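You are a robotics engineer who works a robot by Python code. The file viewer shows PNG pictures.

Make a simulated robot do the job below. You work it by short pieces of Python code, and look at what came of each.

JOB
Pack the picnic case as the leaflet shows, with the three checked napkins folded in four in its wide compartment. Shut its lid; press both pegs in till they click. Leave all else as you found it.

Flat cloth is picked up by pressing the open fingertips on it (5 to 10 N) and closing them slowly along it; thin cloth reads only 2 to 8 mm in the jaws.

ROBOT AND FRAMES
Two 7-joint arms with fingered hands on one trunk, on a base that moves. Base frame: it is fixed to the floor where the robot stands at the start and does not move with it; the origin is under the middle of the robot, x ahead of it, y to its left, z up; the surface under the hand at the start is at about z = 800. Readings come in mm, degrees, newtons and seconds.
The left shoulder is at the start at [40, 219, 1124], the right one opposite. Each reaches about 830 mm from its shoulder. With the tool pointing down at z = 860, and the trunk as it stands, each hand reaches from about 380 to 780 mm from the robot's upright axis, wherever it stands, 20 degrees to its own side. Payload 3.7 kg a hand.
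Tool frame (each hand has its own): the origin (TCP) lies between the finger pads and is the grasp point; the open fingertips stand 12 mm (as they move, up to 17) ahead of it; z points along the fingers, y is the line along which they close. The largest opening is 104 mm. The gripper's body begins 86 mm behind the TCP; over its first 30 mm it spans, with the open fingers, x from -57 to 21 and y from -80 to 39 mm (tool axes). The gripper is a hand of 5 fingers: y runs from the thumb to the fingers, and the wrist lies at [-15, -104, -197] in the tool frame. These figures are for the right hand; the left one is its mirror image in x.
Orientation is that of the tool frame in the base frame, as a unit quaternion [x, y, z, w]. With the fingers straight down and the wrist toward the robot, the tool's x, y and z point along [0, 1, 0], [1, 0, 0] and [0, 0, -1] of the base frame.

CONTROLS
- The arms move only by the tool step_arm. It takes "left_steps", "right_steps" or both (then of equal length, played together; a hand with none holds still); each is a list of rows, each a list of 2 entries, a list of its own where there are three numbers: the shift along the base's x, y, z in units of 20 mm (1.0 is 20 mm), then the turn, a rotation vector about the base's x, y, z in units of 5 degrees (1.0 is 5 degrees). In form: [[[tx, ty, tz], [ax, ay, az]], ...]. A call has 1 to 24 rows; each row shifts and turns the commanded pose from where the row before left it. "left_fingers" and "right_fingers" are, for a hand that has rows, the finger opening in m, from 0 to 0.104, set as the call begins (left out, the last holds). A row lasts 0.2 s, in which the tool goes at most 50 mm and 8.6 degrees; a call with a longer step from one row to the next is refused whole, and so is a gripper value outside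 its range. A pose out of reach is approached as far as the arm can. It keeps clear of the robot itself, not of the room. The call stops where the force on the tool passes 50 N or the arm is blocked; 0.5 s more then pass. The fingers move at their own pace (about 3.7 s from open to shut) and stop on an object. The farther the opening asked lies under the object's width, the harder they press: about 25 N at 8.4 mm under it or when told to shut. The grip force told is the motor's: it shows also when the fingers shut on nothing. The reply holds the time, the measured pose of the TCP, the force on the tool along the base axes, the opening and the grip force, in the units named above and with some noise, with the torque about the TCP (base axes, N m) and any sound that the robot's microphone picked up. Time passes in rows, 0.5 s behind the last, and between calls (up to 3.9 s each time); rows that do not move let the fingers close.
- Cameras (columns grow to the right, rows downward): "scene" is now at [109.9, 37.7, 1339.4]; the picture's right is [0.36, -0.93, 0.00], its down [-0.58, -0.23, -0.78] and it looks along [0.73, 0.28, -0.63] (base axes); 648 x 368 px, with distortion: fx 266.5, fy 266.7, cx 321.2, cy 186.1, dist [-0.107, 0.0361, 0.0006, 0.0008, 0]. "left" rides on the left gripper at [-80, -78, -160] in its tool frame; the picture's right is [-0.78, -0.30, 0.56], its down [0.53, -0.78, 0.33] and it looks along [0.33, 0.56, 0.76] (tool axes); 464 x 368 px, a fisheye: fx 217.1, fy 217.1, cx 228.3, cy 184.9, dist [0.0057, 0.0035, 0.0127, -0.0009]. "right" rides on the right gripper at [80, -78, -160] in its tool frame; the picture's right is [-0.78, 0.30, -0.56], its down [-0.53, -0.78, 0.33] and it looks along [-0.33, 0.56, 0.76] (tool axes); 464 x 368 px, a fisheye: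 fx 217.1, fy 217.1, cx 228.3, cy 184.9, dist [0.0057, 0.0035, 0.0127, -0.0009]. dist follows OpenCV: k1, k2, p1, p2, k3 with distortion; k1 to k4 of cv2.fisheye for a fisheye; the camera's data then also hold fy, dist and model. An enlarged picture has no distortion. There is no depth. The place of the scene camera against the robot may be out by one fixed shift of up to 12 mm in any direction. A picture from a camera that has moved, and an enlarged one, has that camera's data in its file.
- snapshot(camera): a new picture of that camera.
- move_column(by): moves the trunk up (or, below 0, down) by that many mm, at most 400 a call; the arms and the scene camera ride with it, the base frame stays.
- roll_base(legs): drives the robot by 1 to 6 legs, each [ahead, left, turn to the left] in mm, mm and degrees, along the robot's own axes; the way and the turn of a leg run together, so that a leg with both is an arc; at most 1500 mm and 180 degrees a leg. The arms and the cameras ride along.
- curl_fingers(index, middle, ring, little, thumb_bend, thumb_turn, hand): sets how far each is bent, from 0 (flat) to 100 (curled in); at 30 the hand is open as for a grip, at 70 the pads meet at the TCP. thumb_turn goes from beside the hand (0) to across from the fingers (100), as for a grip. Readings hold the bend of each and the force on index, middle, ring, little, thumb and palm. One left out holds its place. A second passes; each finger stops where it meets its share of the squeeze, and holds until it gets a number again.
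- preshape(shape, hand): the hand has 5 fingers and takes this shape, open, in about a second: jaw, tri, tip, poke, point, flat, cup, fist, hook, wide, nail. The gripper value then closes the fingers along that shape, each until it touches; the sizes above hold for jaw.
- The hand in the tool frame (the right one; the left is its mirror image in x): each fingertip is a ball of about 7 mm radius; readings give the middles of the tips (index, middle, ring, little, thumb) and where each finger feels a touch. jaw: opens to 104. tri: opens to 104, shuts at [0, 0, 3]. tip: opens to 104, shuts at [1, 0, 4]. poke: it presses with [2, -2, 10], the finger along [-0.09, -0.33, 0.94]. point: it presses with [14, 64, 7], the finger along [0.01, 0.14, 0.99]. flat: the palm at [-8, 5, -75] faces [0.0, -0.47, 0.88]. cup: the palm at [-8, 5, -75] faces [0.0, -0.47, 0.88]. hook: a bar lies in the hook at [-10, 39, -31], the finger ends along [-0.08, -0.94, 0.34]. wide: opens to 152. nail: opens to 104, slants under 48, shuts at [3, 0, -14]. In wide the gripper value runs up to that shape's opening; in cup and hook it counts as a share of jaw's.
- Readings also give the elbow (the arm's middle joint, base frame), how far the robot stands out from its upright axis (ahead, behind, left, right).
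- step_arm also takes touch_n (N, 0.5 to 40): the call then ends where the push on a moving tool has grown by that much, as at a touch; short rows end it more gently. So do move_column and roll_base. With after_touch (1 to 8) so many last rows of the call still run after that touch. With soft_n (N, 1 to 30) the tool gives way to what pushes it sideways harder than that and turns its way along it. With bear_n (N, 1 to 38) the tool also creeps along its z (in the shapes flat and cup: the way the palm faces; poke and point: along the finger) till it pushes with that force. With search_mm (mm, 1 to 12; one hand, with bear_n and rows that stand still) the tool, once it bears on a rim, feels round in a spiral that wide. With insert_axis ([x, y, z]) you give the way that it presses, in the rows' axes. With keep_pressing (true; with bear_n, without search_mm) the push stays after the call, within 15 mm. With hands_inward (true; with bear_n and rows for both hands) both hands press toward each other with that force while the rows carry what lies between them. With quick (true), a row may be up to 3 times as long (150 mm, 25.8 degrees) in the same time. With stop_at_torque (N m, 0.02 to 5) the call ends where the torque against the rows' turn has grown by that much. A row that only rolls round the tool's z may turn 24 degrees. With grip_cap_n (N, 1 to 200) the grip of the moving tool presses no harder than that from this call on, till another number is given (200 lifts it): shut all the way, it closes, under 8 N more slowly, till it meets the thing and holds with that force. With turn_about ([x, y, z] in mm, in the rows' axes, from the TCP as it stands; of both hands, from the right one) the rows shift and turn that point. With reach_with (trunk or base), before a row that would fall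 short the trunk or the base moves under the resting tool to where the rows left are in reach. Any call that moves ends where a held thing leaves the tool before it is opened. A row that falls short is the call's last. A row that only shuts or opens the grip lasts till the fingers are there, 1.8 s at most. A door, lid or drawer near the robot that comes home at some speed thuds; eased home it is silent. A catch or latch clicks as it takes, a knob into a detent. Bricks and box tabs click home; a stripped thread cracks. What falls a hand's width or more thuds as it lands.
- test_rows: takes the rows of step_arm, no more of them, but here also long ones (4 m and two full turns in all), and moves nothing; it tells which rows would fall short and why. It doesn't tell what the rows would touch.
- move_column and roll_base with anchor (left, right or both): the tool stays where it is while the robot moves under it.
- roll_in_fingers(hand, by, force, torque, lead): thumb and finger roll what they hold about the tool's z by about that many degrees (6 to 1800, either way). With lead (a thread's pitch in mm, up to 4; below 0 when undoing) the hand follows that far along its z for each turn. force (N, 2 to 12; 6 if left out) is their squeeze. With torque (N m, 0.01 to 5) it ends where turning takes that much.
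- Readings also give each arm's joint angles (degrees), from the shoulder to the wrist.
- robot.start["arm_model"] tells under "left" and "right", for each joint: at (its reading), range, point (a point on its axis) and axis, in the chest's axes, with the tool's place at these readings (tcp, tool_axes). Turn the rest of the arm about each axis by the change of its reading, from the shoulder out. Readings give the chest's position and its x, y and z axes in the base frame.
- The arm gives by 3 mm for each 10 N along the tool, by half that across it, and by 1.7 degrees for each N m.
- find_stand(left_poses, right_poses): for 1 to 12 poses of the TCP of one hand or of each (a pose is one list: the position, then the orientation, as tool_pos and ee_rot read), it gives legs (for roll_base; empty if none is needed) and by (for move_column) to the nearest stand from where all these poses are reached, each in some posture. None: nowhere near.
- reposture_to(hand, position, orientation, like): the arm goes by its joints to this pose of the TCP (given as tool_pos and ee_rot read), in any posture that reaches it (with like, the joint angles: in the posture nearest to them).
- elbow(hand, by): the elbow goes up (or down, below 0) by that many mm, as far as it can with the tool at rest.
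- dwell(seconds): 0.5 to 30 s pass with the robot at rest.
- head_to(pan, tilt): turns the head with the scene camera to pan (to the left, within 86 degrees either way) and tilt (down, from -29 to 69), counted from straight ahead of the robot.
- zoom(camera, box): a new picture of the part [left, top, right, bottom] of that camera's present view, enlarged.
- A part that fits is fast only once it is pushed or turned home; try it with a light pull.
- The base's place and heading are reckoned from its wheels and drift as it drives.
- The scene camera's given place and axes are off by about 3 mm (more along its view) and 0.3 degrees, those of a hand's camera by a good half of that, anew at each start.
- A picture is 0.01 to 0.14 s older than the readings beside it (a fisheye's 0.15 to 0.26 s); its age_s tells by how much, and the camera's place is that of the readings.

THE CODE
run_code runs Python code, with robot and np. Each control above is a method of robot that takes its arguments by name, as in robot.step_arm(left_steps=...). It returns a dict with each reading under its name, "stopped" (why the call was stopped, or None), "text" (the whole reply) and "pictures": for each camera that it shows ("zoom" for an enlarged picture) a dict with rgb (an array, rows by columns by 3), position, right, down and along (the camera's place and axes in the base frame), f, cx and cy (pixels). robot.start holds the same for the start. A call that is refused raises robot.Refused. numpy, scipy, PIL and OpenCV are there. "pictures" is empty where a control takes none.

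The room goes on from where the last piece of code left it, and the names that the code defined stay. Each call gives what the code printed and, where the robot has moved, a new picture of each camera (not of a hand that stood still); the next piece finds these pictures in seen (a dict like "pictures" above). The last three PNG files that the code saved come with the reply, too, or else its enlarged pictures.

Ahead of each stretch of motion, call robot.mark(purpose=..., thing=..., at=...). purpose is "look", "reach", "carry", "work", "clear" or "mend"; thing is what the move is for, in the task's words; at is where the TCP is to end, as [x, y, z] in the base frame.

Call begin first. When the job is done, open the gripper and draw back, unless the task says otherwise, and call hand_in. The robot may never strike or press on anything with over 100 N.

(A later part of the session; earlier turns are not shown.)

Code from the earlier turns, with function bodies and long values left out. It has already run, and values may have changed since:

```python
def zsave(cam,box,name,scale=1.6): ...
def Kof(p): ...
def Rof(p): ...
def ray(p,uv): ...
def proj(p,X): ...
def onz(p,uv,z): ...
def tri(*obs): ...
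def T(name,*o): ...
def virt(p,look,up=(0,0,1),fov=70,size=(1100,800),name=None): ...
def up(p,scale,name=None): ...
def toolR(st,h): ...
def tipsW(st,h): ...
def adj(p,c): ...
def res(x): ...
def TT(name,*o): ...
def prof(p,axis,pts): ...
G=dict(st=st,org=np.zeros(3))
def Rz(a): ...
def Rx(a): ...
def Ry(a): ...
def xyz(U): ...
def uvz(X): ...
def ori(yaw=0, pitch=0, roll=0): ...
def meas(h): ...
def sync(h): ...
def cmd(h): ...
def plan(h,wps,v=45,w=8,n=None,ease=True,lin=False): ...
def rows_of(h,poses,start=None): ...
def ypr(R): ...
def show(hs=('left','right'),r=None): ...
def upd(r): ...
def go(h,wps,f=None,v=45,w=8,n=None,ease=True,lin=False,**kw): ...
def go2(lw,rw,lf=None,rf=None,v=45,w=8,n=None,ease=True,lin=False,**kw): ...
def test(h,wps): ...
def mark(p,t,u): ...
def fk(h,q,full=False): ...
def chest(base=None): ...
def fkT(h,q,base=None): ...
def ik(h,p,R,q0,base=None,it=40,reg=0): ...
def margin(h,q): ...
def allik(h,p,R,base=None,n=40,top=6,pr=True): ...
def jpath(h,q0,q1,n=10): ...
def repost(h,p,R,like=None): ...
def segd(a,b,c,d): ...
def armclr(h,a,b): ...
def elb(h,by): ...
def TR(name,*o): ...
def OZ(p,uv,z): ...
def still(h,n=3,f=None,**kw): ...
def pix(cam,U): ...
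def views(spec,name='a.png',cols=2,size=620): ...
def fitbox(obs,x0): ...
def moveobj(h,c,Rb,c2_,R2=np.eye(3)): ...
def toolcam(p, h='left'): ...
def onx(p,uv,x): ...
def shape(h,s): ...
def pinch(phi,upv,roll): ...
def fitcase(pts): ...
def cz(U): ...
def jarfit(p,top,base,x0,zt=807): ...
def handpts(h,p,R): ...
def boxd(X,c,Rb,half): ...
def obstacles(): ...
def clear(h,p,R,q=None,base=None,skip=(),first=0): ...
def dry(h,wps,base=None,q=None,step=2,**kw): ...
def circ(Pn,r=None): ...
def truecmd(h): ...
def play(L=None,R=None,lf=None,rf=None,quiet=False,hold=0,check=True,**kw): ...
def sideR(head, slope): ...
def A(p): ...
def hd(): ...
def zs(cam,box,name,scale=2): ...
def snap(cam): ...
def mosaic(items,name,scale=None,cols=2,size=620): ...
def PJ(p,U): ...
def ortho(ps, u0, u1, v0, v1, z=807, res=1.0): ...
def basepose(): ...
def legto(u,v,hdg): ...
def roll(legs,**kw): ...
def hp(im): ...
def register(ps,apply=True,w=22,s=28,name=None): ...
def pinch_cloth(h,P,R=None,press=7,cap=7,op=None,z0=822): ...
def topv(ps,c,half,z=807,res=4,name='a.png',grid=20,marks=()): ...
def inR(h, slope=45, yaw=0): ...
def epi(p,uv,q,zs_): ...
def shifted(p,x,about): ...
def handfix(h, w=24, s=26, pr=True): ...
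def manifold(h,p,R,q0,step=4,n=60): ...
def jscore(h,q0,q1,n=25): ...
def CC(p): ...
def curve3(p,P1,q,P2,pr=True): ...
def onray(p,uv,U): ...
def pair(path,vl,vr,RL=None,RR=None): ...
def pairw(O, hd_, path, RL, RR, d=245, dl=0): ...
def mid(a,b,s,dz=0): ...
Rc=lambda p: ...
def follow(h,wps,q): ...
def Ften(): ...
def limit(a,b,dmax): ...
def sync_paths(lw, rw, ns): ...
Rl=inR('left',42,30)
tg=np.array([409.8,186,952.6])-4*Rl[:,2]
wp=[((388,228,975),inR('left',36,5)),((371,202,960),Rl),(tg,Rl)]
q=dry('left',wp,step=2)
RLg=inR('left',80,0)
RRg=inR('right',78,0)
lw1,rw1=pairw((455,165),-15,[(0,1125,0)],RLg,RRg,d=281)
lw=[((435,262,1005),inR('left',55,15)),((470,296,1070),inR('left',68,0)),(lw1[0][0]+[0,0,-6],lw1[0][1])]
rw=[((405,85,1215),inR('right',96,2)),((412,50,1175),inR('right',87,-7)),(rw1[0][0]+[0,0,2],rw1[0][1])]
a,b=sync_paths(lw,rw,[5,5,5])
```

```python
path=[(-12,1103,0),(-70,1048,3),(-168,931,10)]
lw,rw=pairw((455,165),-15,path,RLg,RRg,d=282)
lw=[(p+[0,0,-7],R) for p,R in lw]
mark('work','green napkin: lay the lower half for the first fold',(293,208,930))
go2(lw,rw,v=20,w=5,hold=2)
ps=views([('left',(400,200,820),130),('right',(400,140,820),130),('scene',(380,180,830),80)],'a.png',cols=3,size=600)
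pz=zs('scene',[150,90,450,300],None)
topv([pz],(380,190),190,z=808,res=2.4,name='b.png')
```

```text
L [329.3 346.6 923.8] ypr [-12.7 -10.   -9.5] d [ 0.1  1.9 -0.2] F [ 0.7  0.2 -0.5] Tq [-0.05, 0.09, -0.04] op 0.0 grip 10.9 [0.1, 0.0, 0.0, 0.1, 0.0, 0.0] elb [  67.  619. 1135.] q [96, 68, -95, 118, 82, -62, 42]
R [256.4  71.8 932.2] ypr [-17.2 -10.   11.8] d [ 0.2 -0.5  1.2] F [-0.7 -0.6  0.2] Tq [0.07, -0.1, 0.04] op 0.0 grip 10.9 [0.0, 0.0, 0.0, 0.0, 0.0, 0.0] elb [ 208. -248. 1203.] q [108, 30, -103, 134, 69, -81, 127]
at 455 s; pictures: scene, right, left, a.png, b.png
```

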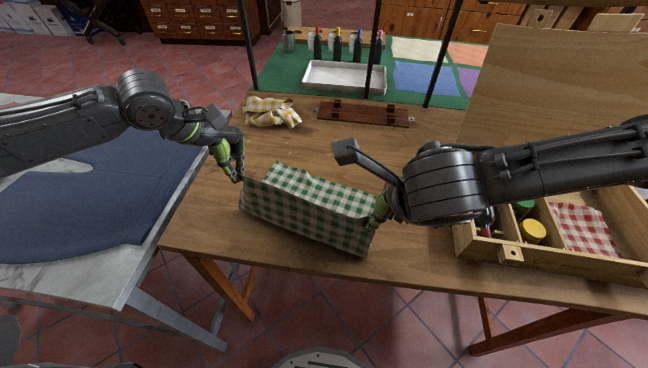

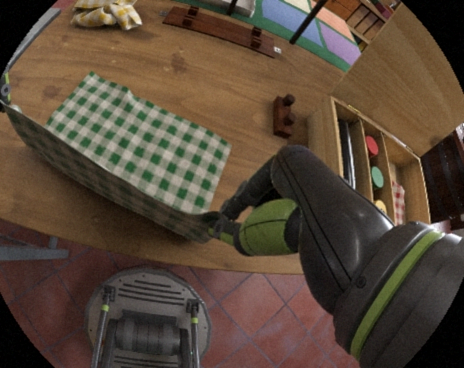

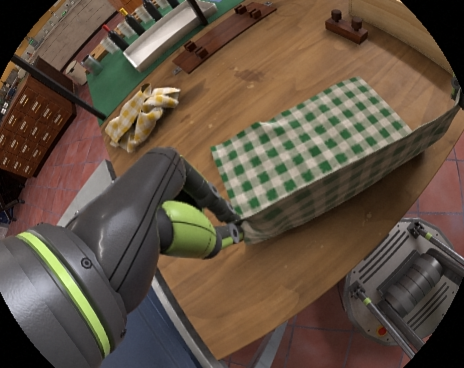

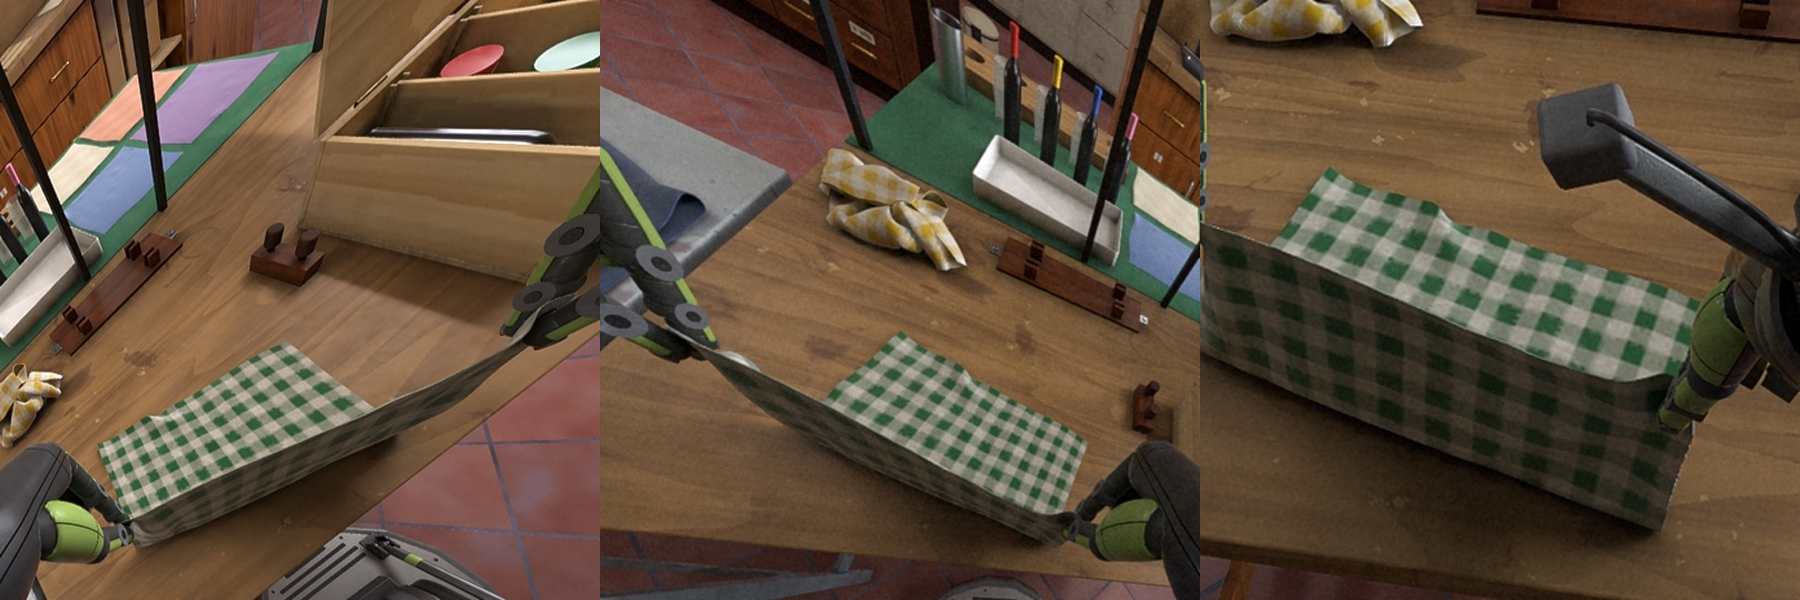

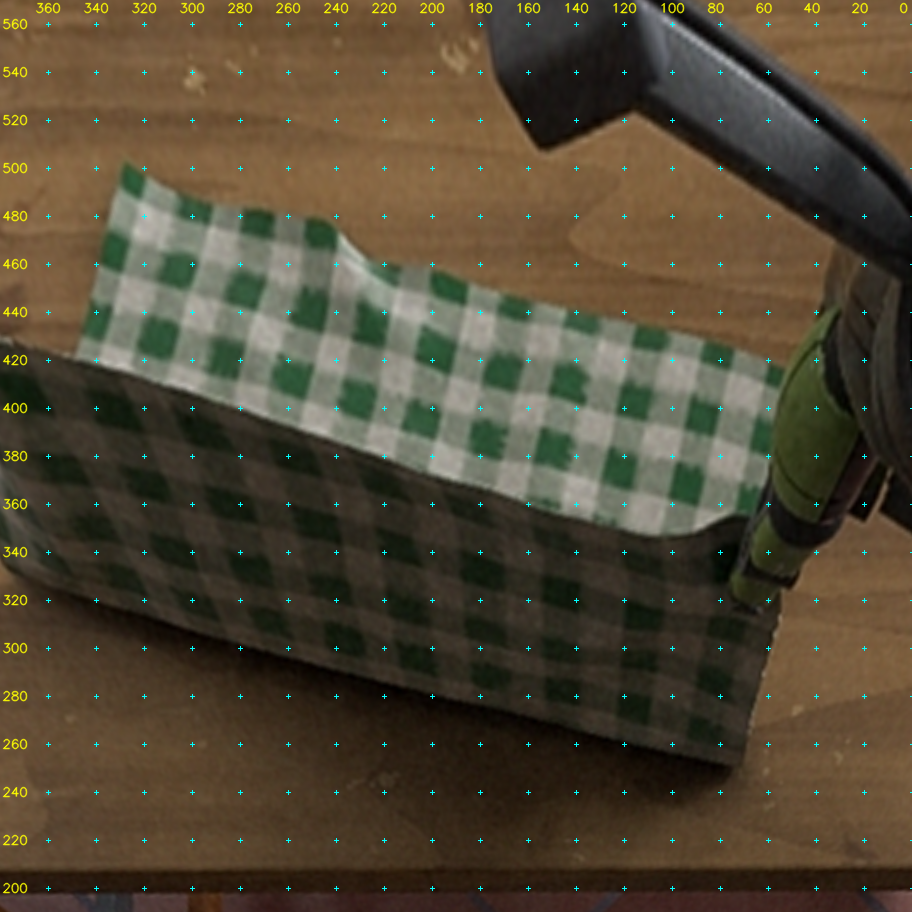

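```python
FR=TR('FR',(ps[0],(287,343)),(ps[1],(1087,440))); FL=TR('FL',(ps[2],(1330,167)),(ps[1],(901,331)))
FR=OZ(ps[0],(287,343),808)*.5+OZ(ps[1],(1087,440),815)*.5; FL=OZ(ps[2],(1330,167),814); print(FR,FL,np.linalg.norm(FR-FL))
O1=((FR+FL)/2)[:2]; hd1=np.degrees(np.arctan2(FL[1]-FR[1],FL[0]-FR[0]))-90; print(O1,hd1)
cm=(cmd('left')[0]+cmd('right')[0])/2; print(Rz(-hd1)@(cm-np.r_[O1,0]))
```

```text
FR [409.6  42.1 812.9] [6.1 6.1]
FL [497.4 325.1 815.3] [2. 2.]
[410.4  41.2 811.5] [496.  324.8 814. ] 296.20141026191624
[453.2 183. ] -16.79217892879116
[-161.   -22.   927.5]
at 455 s; pictures: none, as the robot has not moved
```

```python
hd1=-15.3
def foldw(path,d,dls,RL,RR,dzl=-7):
    lw=[];rw=[]
    for pt,dl in zip(path,dls):
        a,b=pairw(O1,hd1,[pt],RL,RR,d=d,dl=dl); lw+= [(a[0][0]+[0,0,dzl],a[0][1])]; rw+=b
    return lw,rw
lw,rw=foldw([(-146,942,12),(-88,897,15),(-38,852,15)],282,[-13,-7,-4],RLg,RRg)
mark('work','green napkin: first fold, edge over to edge',(416,190,850))
go2(lw,rw,v=16,w=5,hold=2)
ps=views([('left',(440,250,820),110),('right',(400,100,820),110),('scene',(380,190,830),80)],'a.png',cols=3,size=600)
pz=zs('scene',[150,90,450,300],None)
topv([pz],(380,190),190,z=808,res=2.4,name='b.png')
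```

```text
L [453.2 327.2 844.9] ypr [-12.4 -14.9  -9.4] d [ 0.6  2.  -0.1] F [ 0.6 -0.2 -0.6] Tq [-0.01, 0.08, -0.02] op 0.0 grip 11.1 [0.0, 0.1, 0.1, 0.0, 0.0, 0.0] elb [ 169.  543. 1106.] q [87, 45, -97, 82, 88, -57, 26]
R [378.5  52.7 852.4] ypr [-18.4 -15.2  11.6] d [ 0.2 -0.5  0.4] F [-0.6 -0.4  0.3] Tq [0.06, -0.1, 0.03] op 0.0 grip 11.7 [0.0, 0.0, 0.0, 0.0, 0.0, 0.0] elb [ 217. -253. 1149.] q [97, 31, -109, 106, 66, -65, 104]
at 458 s; pictures: scene, right, left, a.png, b.png
```

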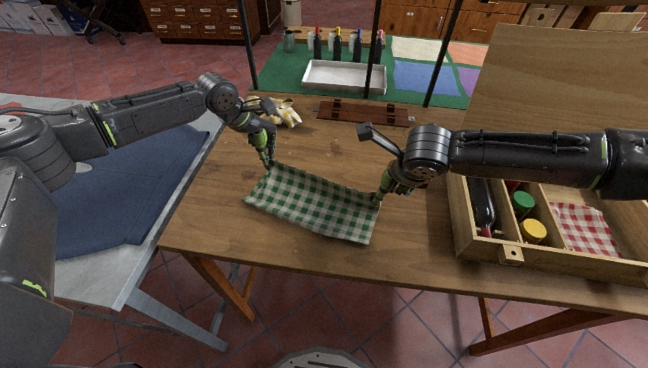

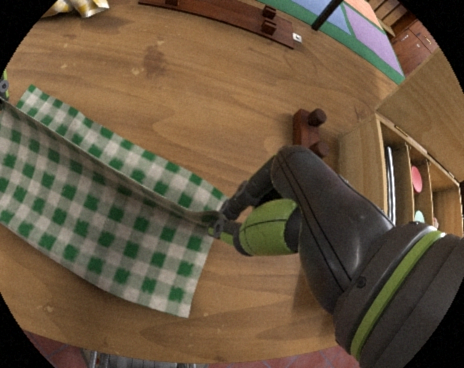

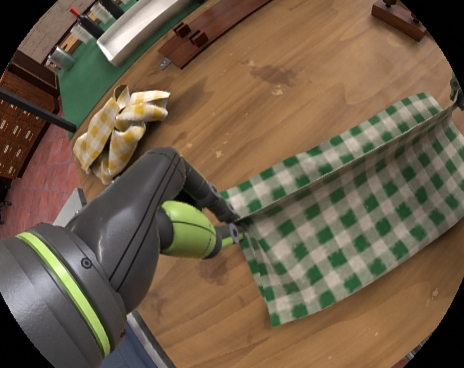

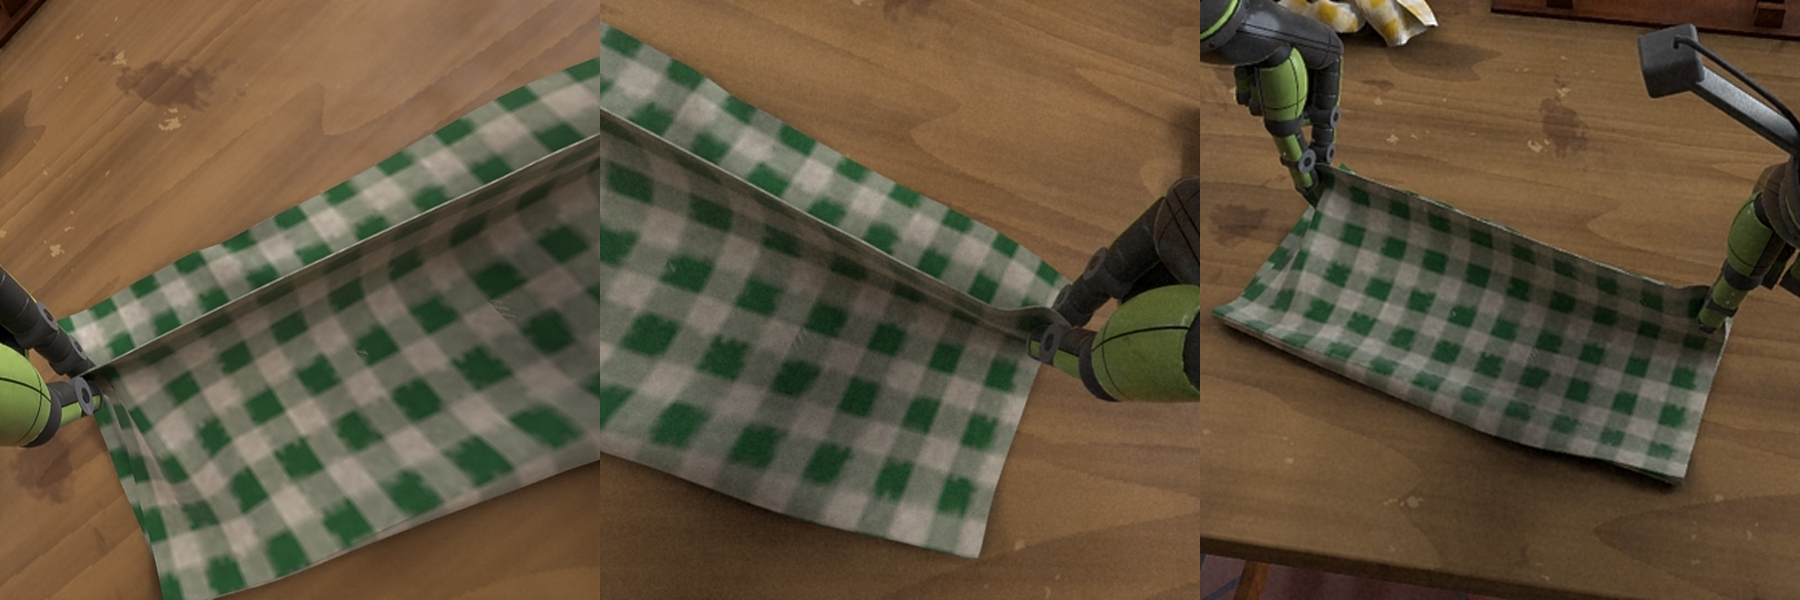

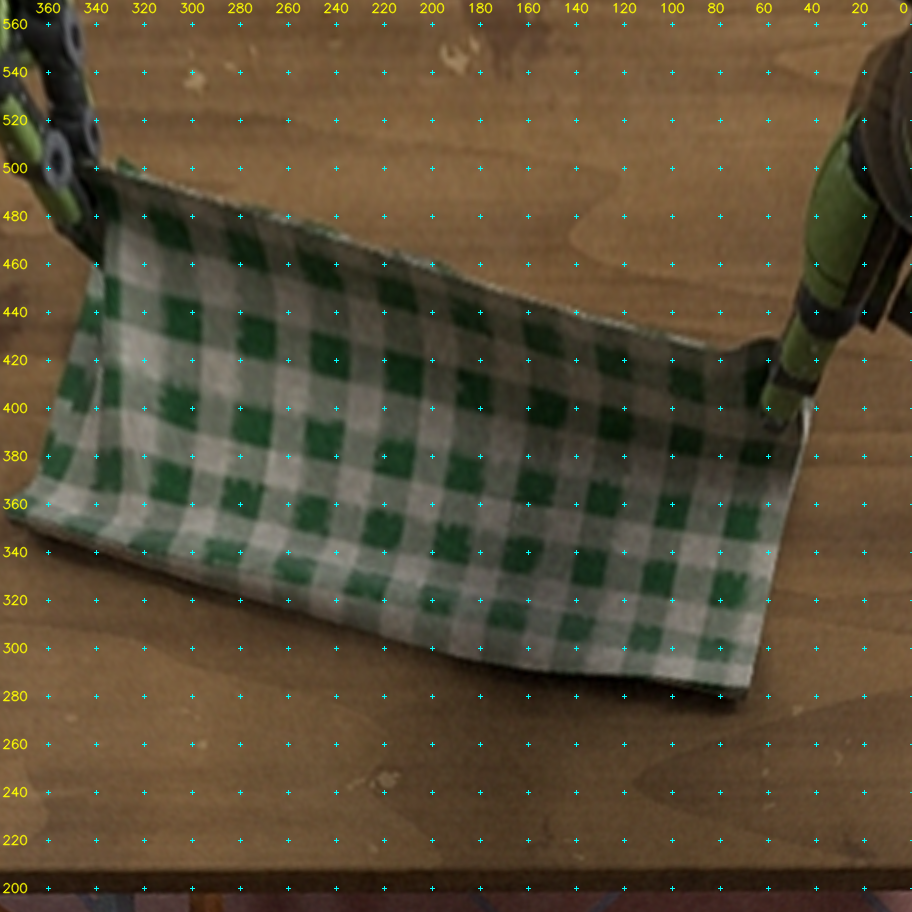

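```python
lw,rw=foldw([(-18,831,17)],282,[-4],RLg,RRg,dzl=-8)
go2(lw,rw,v=10,w=5)
mark('clear','green napkin: let go after the first fold',(470,190,920))
play([cmd('left')]*4,[cmd('right')]*4,lf=18,rf=18,quiet=True)
pl,Rl=cmd('left');pr,Rr=cmd('right')
ax=Rz(hd1)@np.array([1,0,0.]); ay=Rz(hd1)@np.array([0,1,0.])
a,b=sync_paths([(pl+ax*13+ay*3+[0,0,9],Rl),(pl+ax*24+ay*6+[0,0,40],Rl),((570,370,950),ori(-5,12,-3))],
    [(pr+ax*13-ay*3+[0,0,9],Rr),(pr+ax*20-ay*3+[0,0,40],Rr),((410,50,935),ori(10,0,6))],[2,2,5])
play(a,b,lf=36,rf=44)
pz=zs('scene',[150,90,450,300],'a.png')
topv([pz],(380,190),190,z=812,res=2.4,name='b.png')
```

```text
L [472.9 321.8 822.9] ypr [-11.8 -17.   -9.1] d [ 1.   1.9 -0.1] F [ 0.7 -0.3 -0.4] Tq [-0.01, 0.1, -0.02] op 0.0 grip 11.0 [0.1, 0.0, 0.1, 0.0, 0.0, 0.1] elb [ 186.  519. 1094.] q [85, 39, -97, 73, 90, -57, 23]
R [397.2  47.4 831.5] ypr [-18.7 -17.2  11.4] d [-0.4 -0.5  0.5] F [-0.5 -0.   0.2] Tq [0.0, -0.1, 0.01] op 0.0 grip 11.1 [0.0, 0.1, 0.0, 0.0, 0.0, 0.1] elb [ 219. -249. 1134.] q [94, 31, -110, 100, 68, -62, 99]
L [570.4 371.3 950. ] ypr [-4.6 12.3 -2.6] d [0.4 1.3 0. ] F [-0.4  0.1 -0.1] Tq [0.0, -0.05, 0.01] op 34.6 grip 0.0 [0.0, 0.0, 0.0, 0.0, 0.0, 0.0] elb [ 167.  545. 1134.] q [93, 45, -95, 78, 65, -44, 41]
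R [410.   49.1 935.9] ypr [10.2  0.   5.8] d [-0.  -0.9  0.9] F [-0.7 -0.1 -0.4] Tq [0.02, -0.12, -0.01] op 41.8 grip 0.1 [0.0, 0.0, 0.0, 0.1, 0.1, 0.1] elb [ 201. -271. 1185.] q [105, 35, -106, 109, 64, -60, 76]
at 463 s; pictures: scene, right, left, a.png, b.png
```

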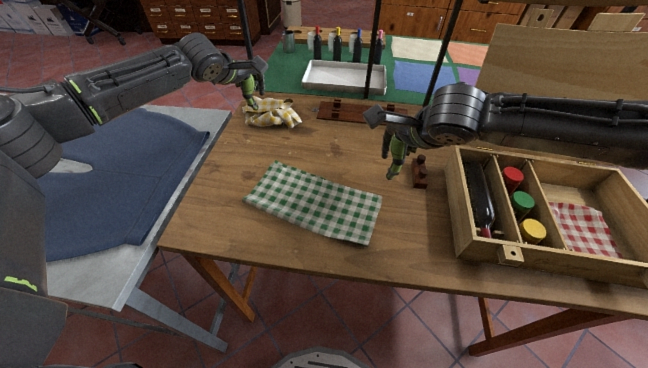

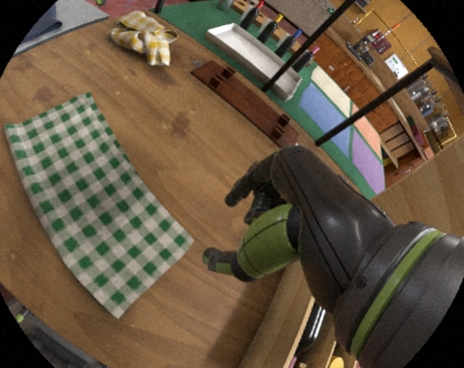

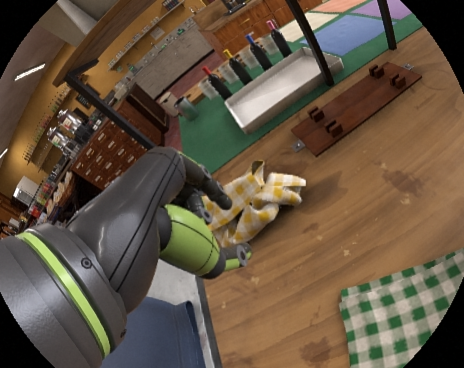

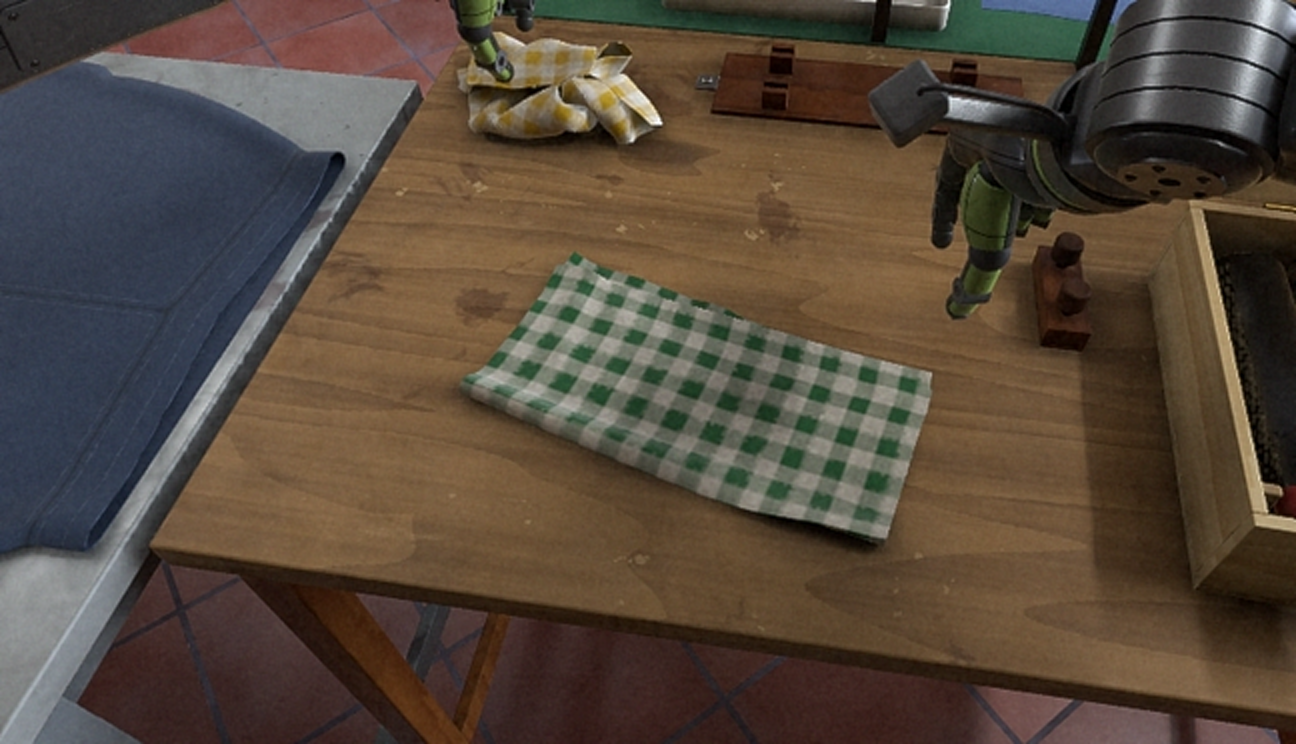

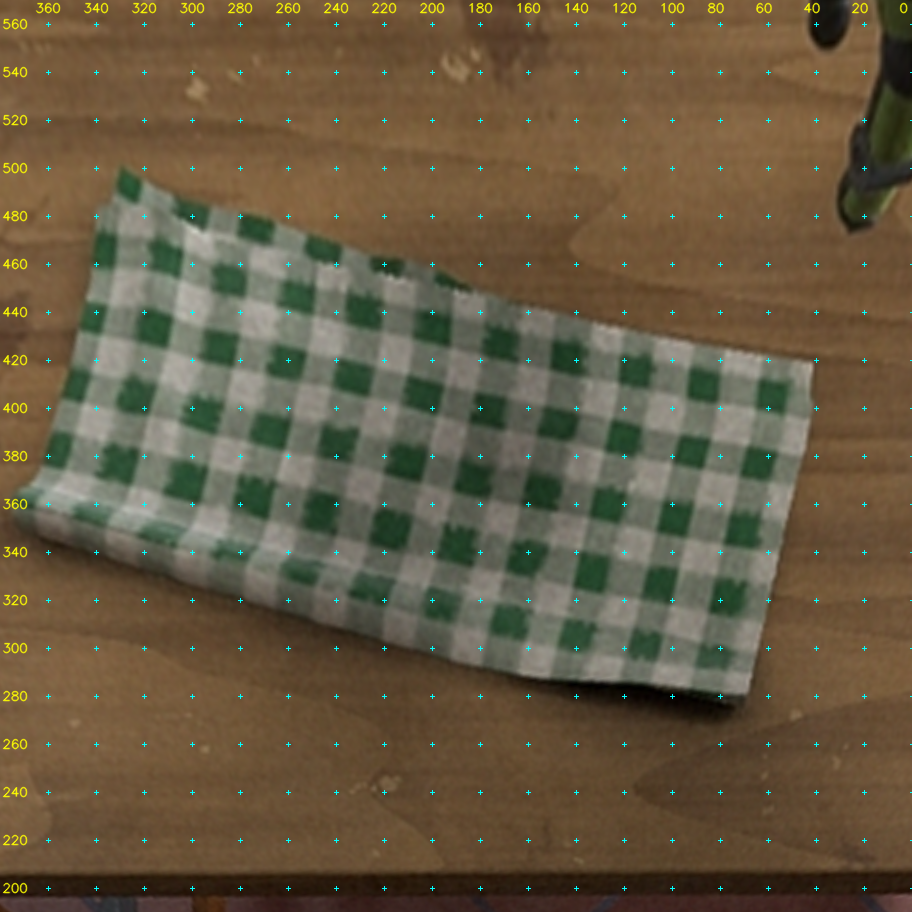

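```python
def centre_pinch(c,yaw,name):
    Rp=ori(yaw,1,0); c=np.array([c[0],c[1],0.])
    p0=cmd('right')[0]
    wp=[((p0*.45+c*.55)*[1,1,0]+[0,0,915],ori(yaw*.55,0,3)),(c+[0,-5,865],Rp),(c+[0,0,829],Rp)]
    mark('reach',name+': pinch both layers at the middle',c+[0,0,819])
    go('right',wp,f=50,v=30,w=8,quiet=True)
    go('right',[c+[0,0,808]],v=2.5,ease=False,touch_n=3,check=False,quiet=True)
    still('right',4,bear_n=8,quiet=True)
    still('right',14,f=0,bear_n=8,grip_cap_n=7,quiet=True)
    still('right',2,f=0,grip_cap_n=14)
    print(G['st']['right_fingertips'])
    mark('work',name+': second fold, lift by its middle',c+[0,0,865])
    go('right',[c+[0,0,869]],v=8); sync('right')
centre_pinch((390,203),75.6,'green napkin')
ps=views([('scene',(388,200,825),75),('left',(388,260,825),100),('right',(388,200,840),100)],'a.png',cols=3,size=620)
```

```text
>> stopped in row 6 (right hand): the force on the tool changed by as much as was asked; the commanded pose now lies on the row's line, as far along as the tool got | stopped in row 6 (right hand): the force on the tool changed by as much as was asked; the commanded pose now lies on the row's line, as far along as the tool got
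R [390.7 203.2 818.8] ypr [75.4  1.1 -0.2] d [ 0.1  0.4 -0.2] F [-0.5 -0.8  6.9] Tq [-0.0, -0.03, -0.04] op 2.0 grip 13.8 [0.0, 0.0, 0.0, 0.0, 0.0, 0.0] elb [ 247. -161. 1089.] q [85, 14, -102, 80, 95, -38, -13]
[[2.6, -5.2, 0.7], [-7.9, -2.3, -58.5], [-24.8, -5.3, -66.1], [-36.7, -6.0, -70.5], [-0.6, -18.8, 1.5]]
R [389.5 202.9 864.7] ypr [75.4  1.  -0.1] d [-0.5 -0.1 -4.3] F [-0.5 -0.5 -0.1] Tq [0.07, -0.08, -0.03] op 0.0 grip 14.0 [0.1, 0.0, 0.0, 0.1, 0.0, 0.0] elb [ 248. -167. 1112.] q [89, 15, -99, 82, 96, -42, -11]
at 477 s; pictures: scene, right, a.png
```

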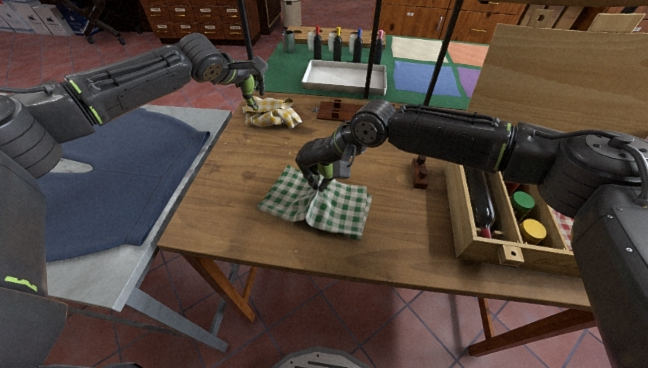

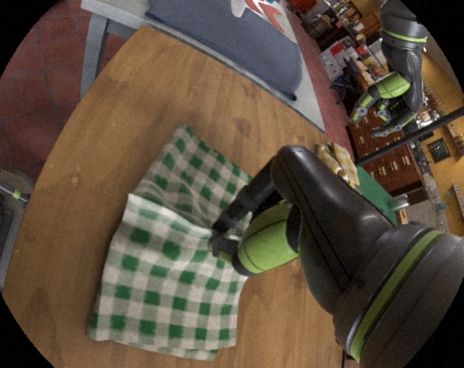

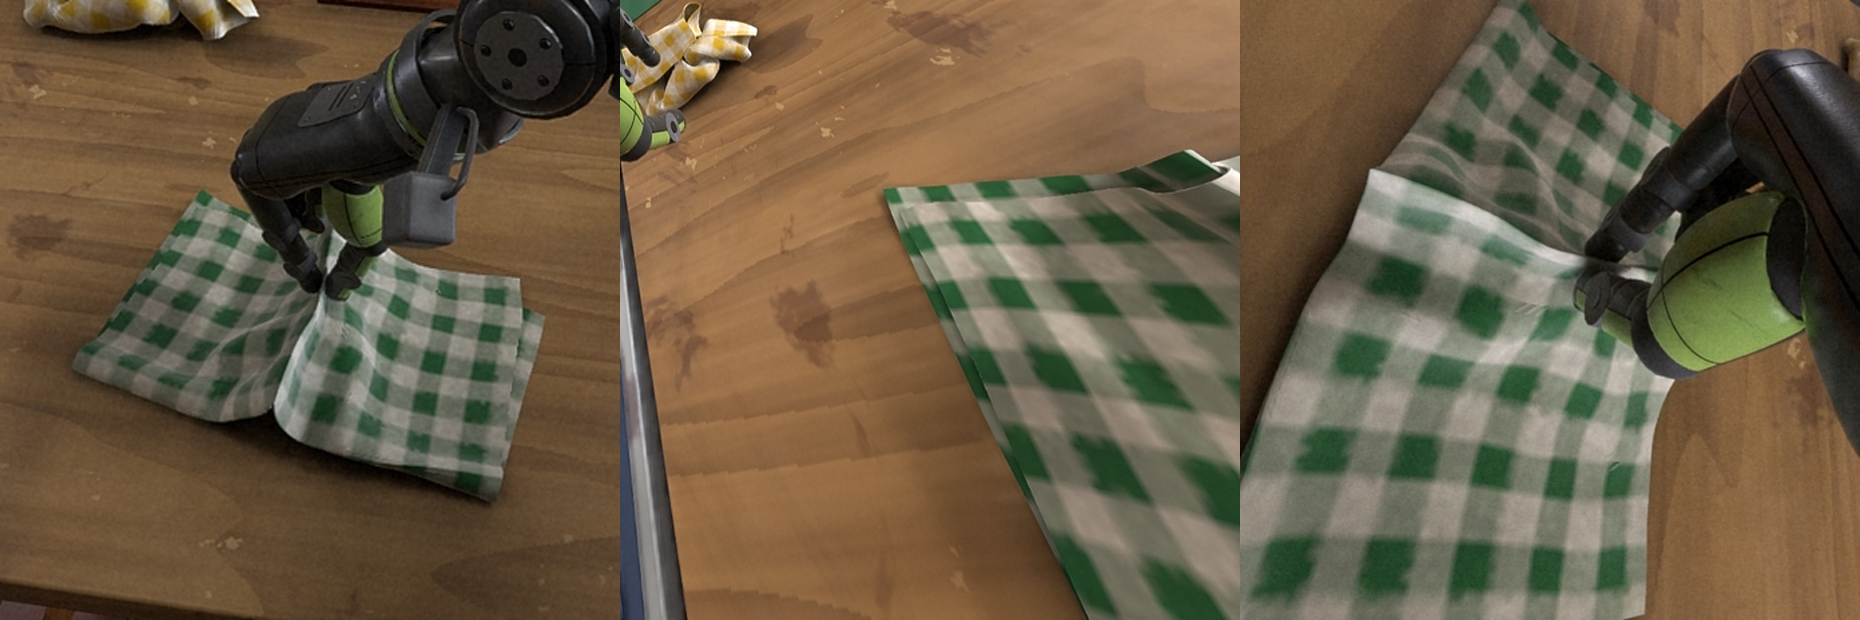

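```python
go('right',[(390,198,925)],v=14)
ps=views([('scene',(388,200,850),75),('left',(410,230,850),110),('right',(388,200,860),100)],'a.png',cols=3,size=620)
```

```text
R [390.5 198.  924.7] ypr [75.5  1.1 -0.2] d [ 0.5  0.  -0.3] F [-0.5 -0.1 -0.1] Tq [0.0, -0.08, -0.03] op 0.0 grip 13.8 [0.1, 0.1, 0.0, 0.1, 0.0, 0.0] elb [ 245. -175. 1143.] q [95, 16, -96, 84, 101, -48, -10]
at 478 s; pictures: scene, right, a.png
```

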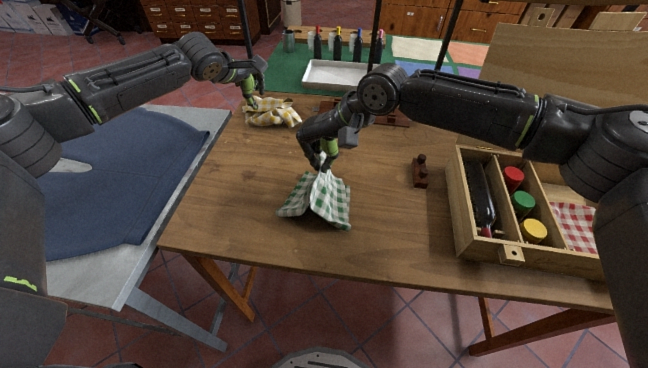

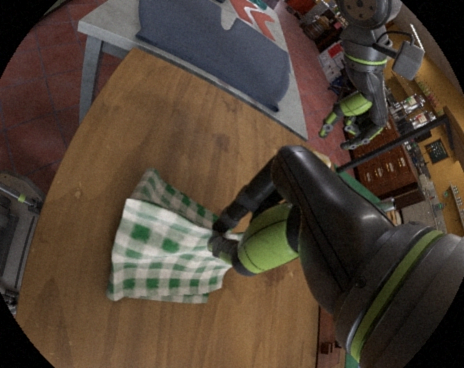

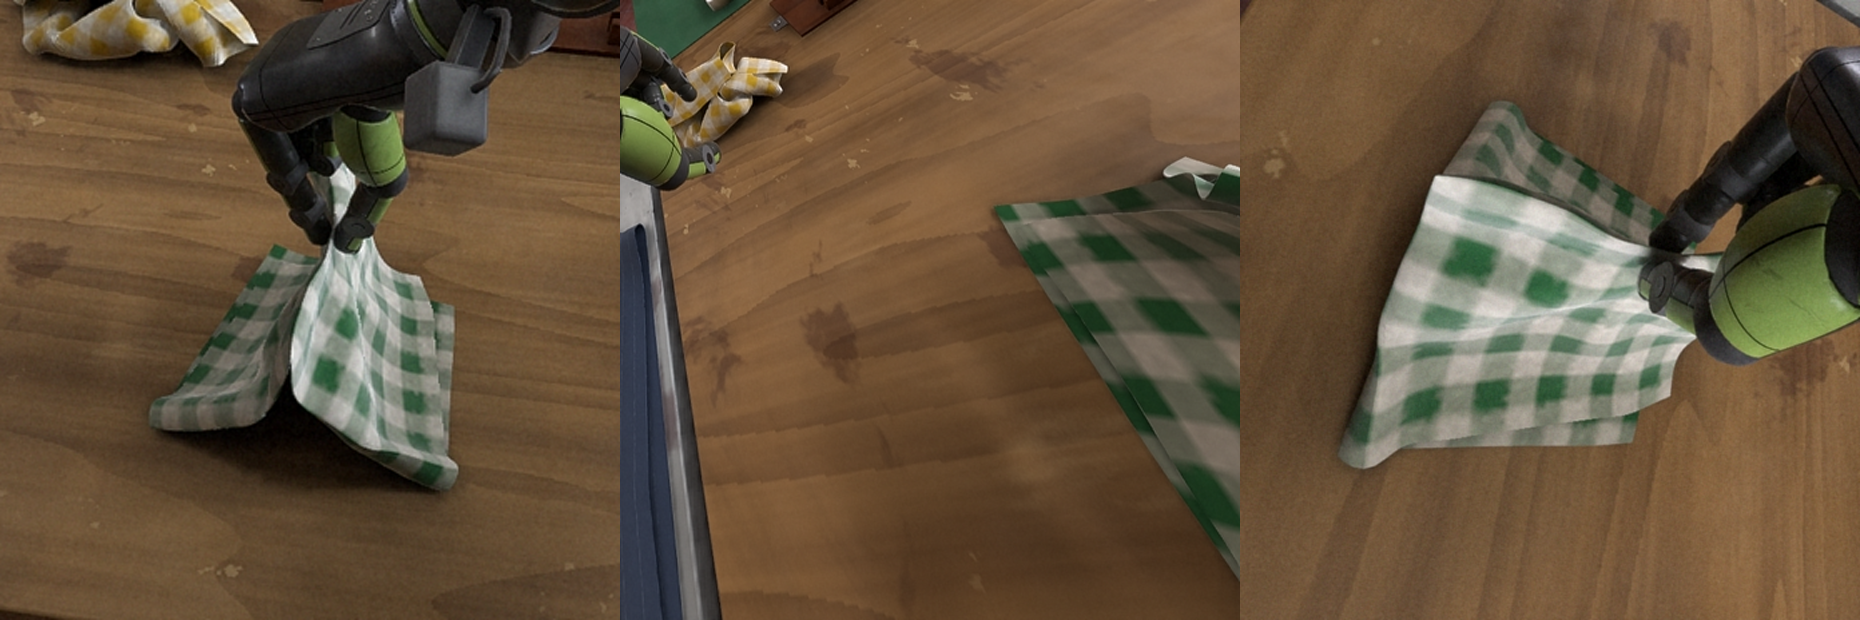

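```python
wp1=[((388,175,1010),ori(72,1,0)),((372,40,1066),ori(52,1,0)),((335,-170,1070),ori(24,1,0)),((262,-345,1066),ori(4,1,0)),((214,-405,1040),Rc(0)),((208,-409,997),Rc(0))]
test('right',wp1); dry('right',wp1,step=4)
mark('carry','green napkin into the wide compartment',(208,-409,997))
go('right',wp1,v=32,w=7,hold=1)
ps=views([('scene',(230,-410,880),70),('right',(230,-410,880),120)],'a.png',cols=2,size=700)
```

```text
right every row is in reach
right fingertips at the last pose, as now bent (base frame): [[332.0, -298.0, 996.0], [336.0, -308.0, 1056.0], [340.0, -325.0, 1063.0], [343.0, -337.0, 1067.0], [320.0, -306.0, 994.0]]
[390. 197. 945.] e 0 m 39 {}
[ 378.   89. 1057.] e 0 m 46 {}
[ 353.  -86. 1069.] e 0 m 31 {}
[ 306. -258. 1069.] e 0 m 28 {}
[ 215. -404. 1042.] e 0 m 25 {}
[ 208. -409.  997.] e 0 m 29 {}
R [ 207.7 -408.9  997.2] ypr [-1.9 -0.1  0.1] d [-0.3  0.1  0.2] F [-0.5 -0.2 -0.4] Tq [0.02, -0.09, 0.02] op 0.0 grip 14.4 [0.0, 0.0, 0.0, 0.1, 0.0, 0.0] elb [-153. -403. 1052.] q [126, 115, -98, 115, 85, -83, 2]
at 485 s; pictures: scene, right, a.png
```

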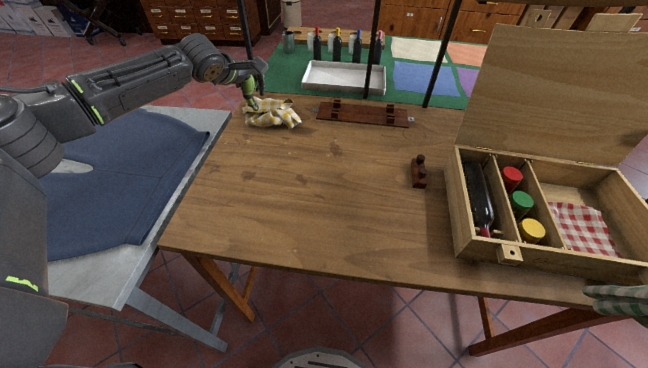

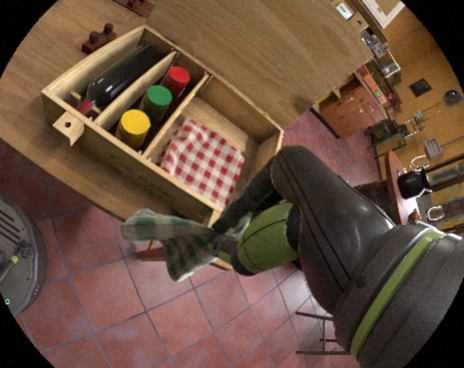

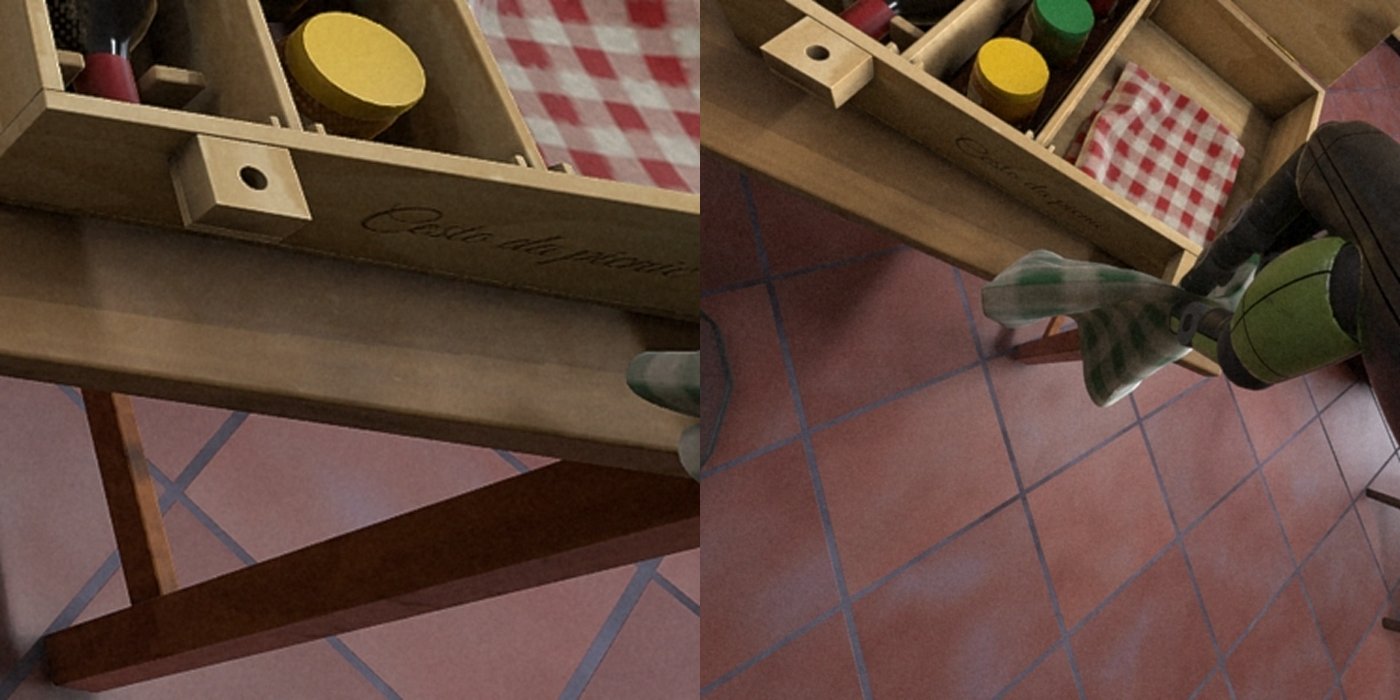

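```python
wp2=[((258,-410,972),Rc(-3)),((315,-412,942),Rc(-8)),((380,-414,912),Rc(-10)),((422,-416,888),Rc(-9))]
go('right',wp2,v=16,w=5,hold=1)
ps=views([('scene',(360,-410,860),60),('right',(360,-410,860),120)],'a.png',cols=2,size=700)
```

```text
R [ 423.1 -416.3  888.4] ypr [-2.3 -8.8  0.1] d [ 1.1 -0.3  0.4] F [-0.3 -0.2 -0.7] Tq [0.04, -0.07, 0.02] op 0.0 grip 14.4 [0.0, 0.0, 0.1, 0.1, 0.0, 0.1] elb [  59. -399. 1148.] q [106, 71, -117, 70, 99, -52, 0]
at 491 s; pictures: scene, right, a.png
```

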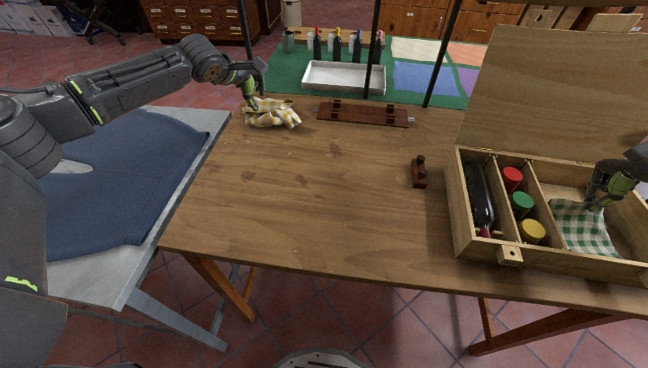

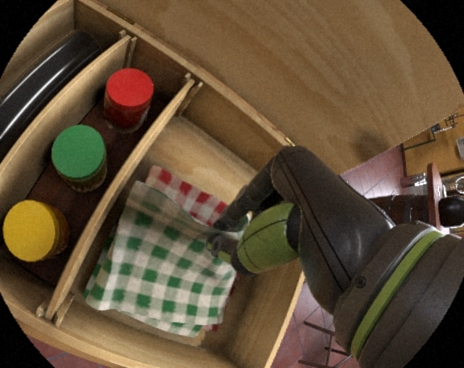

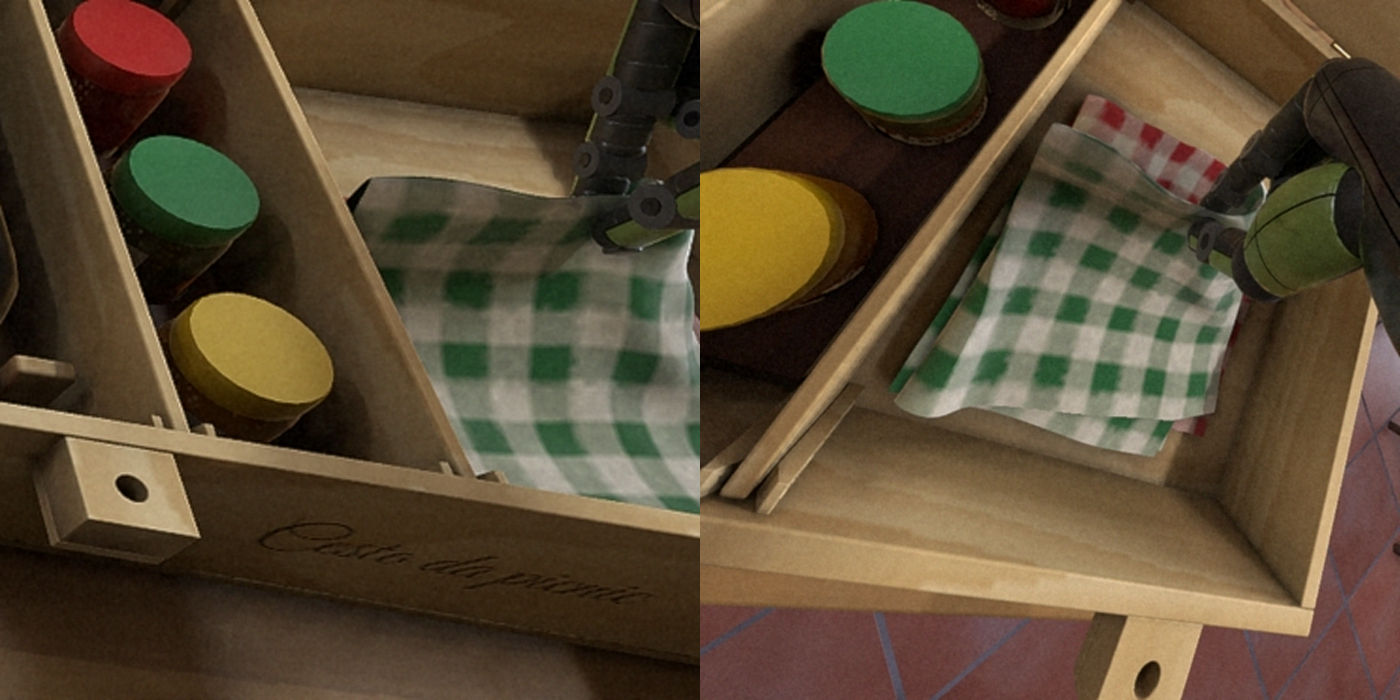

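```python
mark('carry','green napkin: set it down in the wide compartment',(452,-419,855))
go('right',[((440,-418,870),Rc(-6)),((452,-419,855),Rc(-3))],v=10,w=4)
mark('clear','green napkin: let go',(430,-390,975))
still('right',5,f=22,quiet=True)
go('right',[((457,-419,870),Rc(-2)),((456,-416,910),Rc(0)),((430,-390,975),Rc(3))],v=20,w=4)
ps=views([('scene',(380,-410,860),60),('right',(380,-410,830),90)],'a.png',cols=2,size=760)
topv([ps[1]],(390,-415),120,z=832,res=3.5,name='b.png')
ps=views([('scene',(720,400,830),30),('left',(720,390,830),60)],'c.png',cols=2,size=860)
```

```text
R [ 452.7 -418.3  855.6] ypr [-2.2 -2.9  0.3] d [0.7 0.7 0.6] F [-1.1 -0.2 -0.6] Tq [0.04, -0.15, 0.01] op 0.0 grip 13.9 [0.0, 0.0, 0.0, 0.1, 0.1, 0.1] elb [  73. -393. 1134.] q [98, 68, -116, 66, 102, -40, -2]
R [ 430.4 -390.1  975.5] ypr [-2.2  3.  -0.1] d [ 0.4 -0.1  0.5] F [-0.4 -0.4 -0.3] Tq [0.03, -0.08, 0.03] op 22.3 grip 0.1 [0.0, 0.1, 0.0, 0.0, 0.0, 0.0] elb [  20. -411. 1154.] q [117, 77, -114, 84, 88, -53, 11]
at 496 s; pictures: scene, right, a.png, b.png, c.png
```

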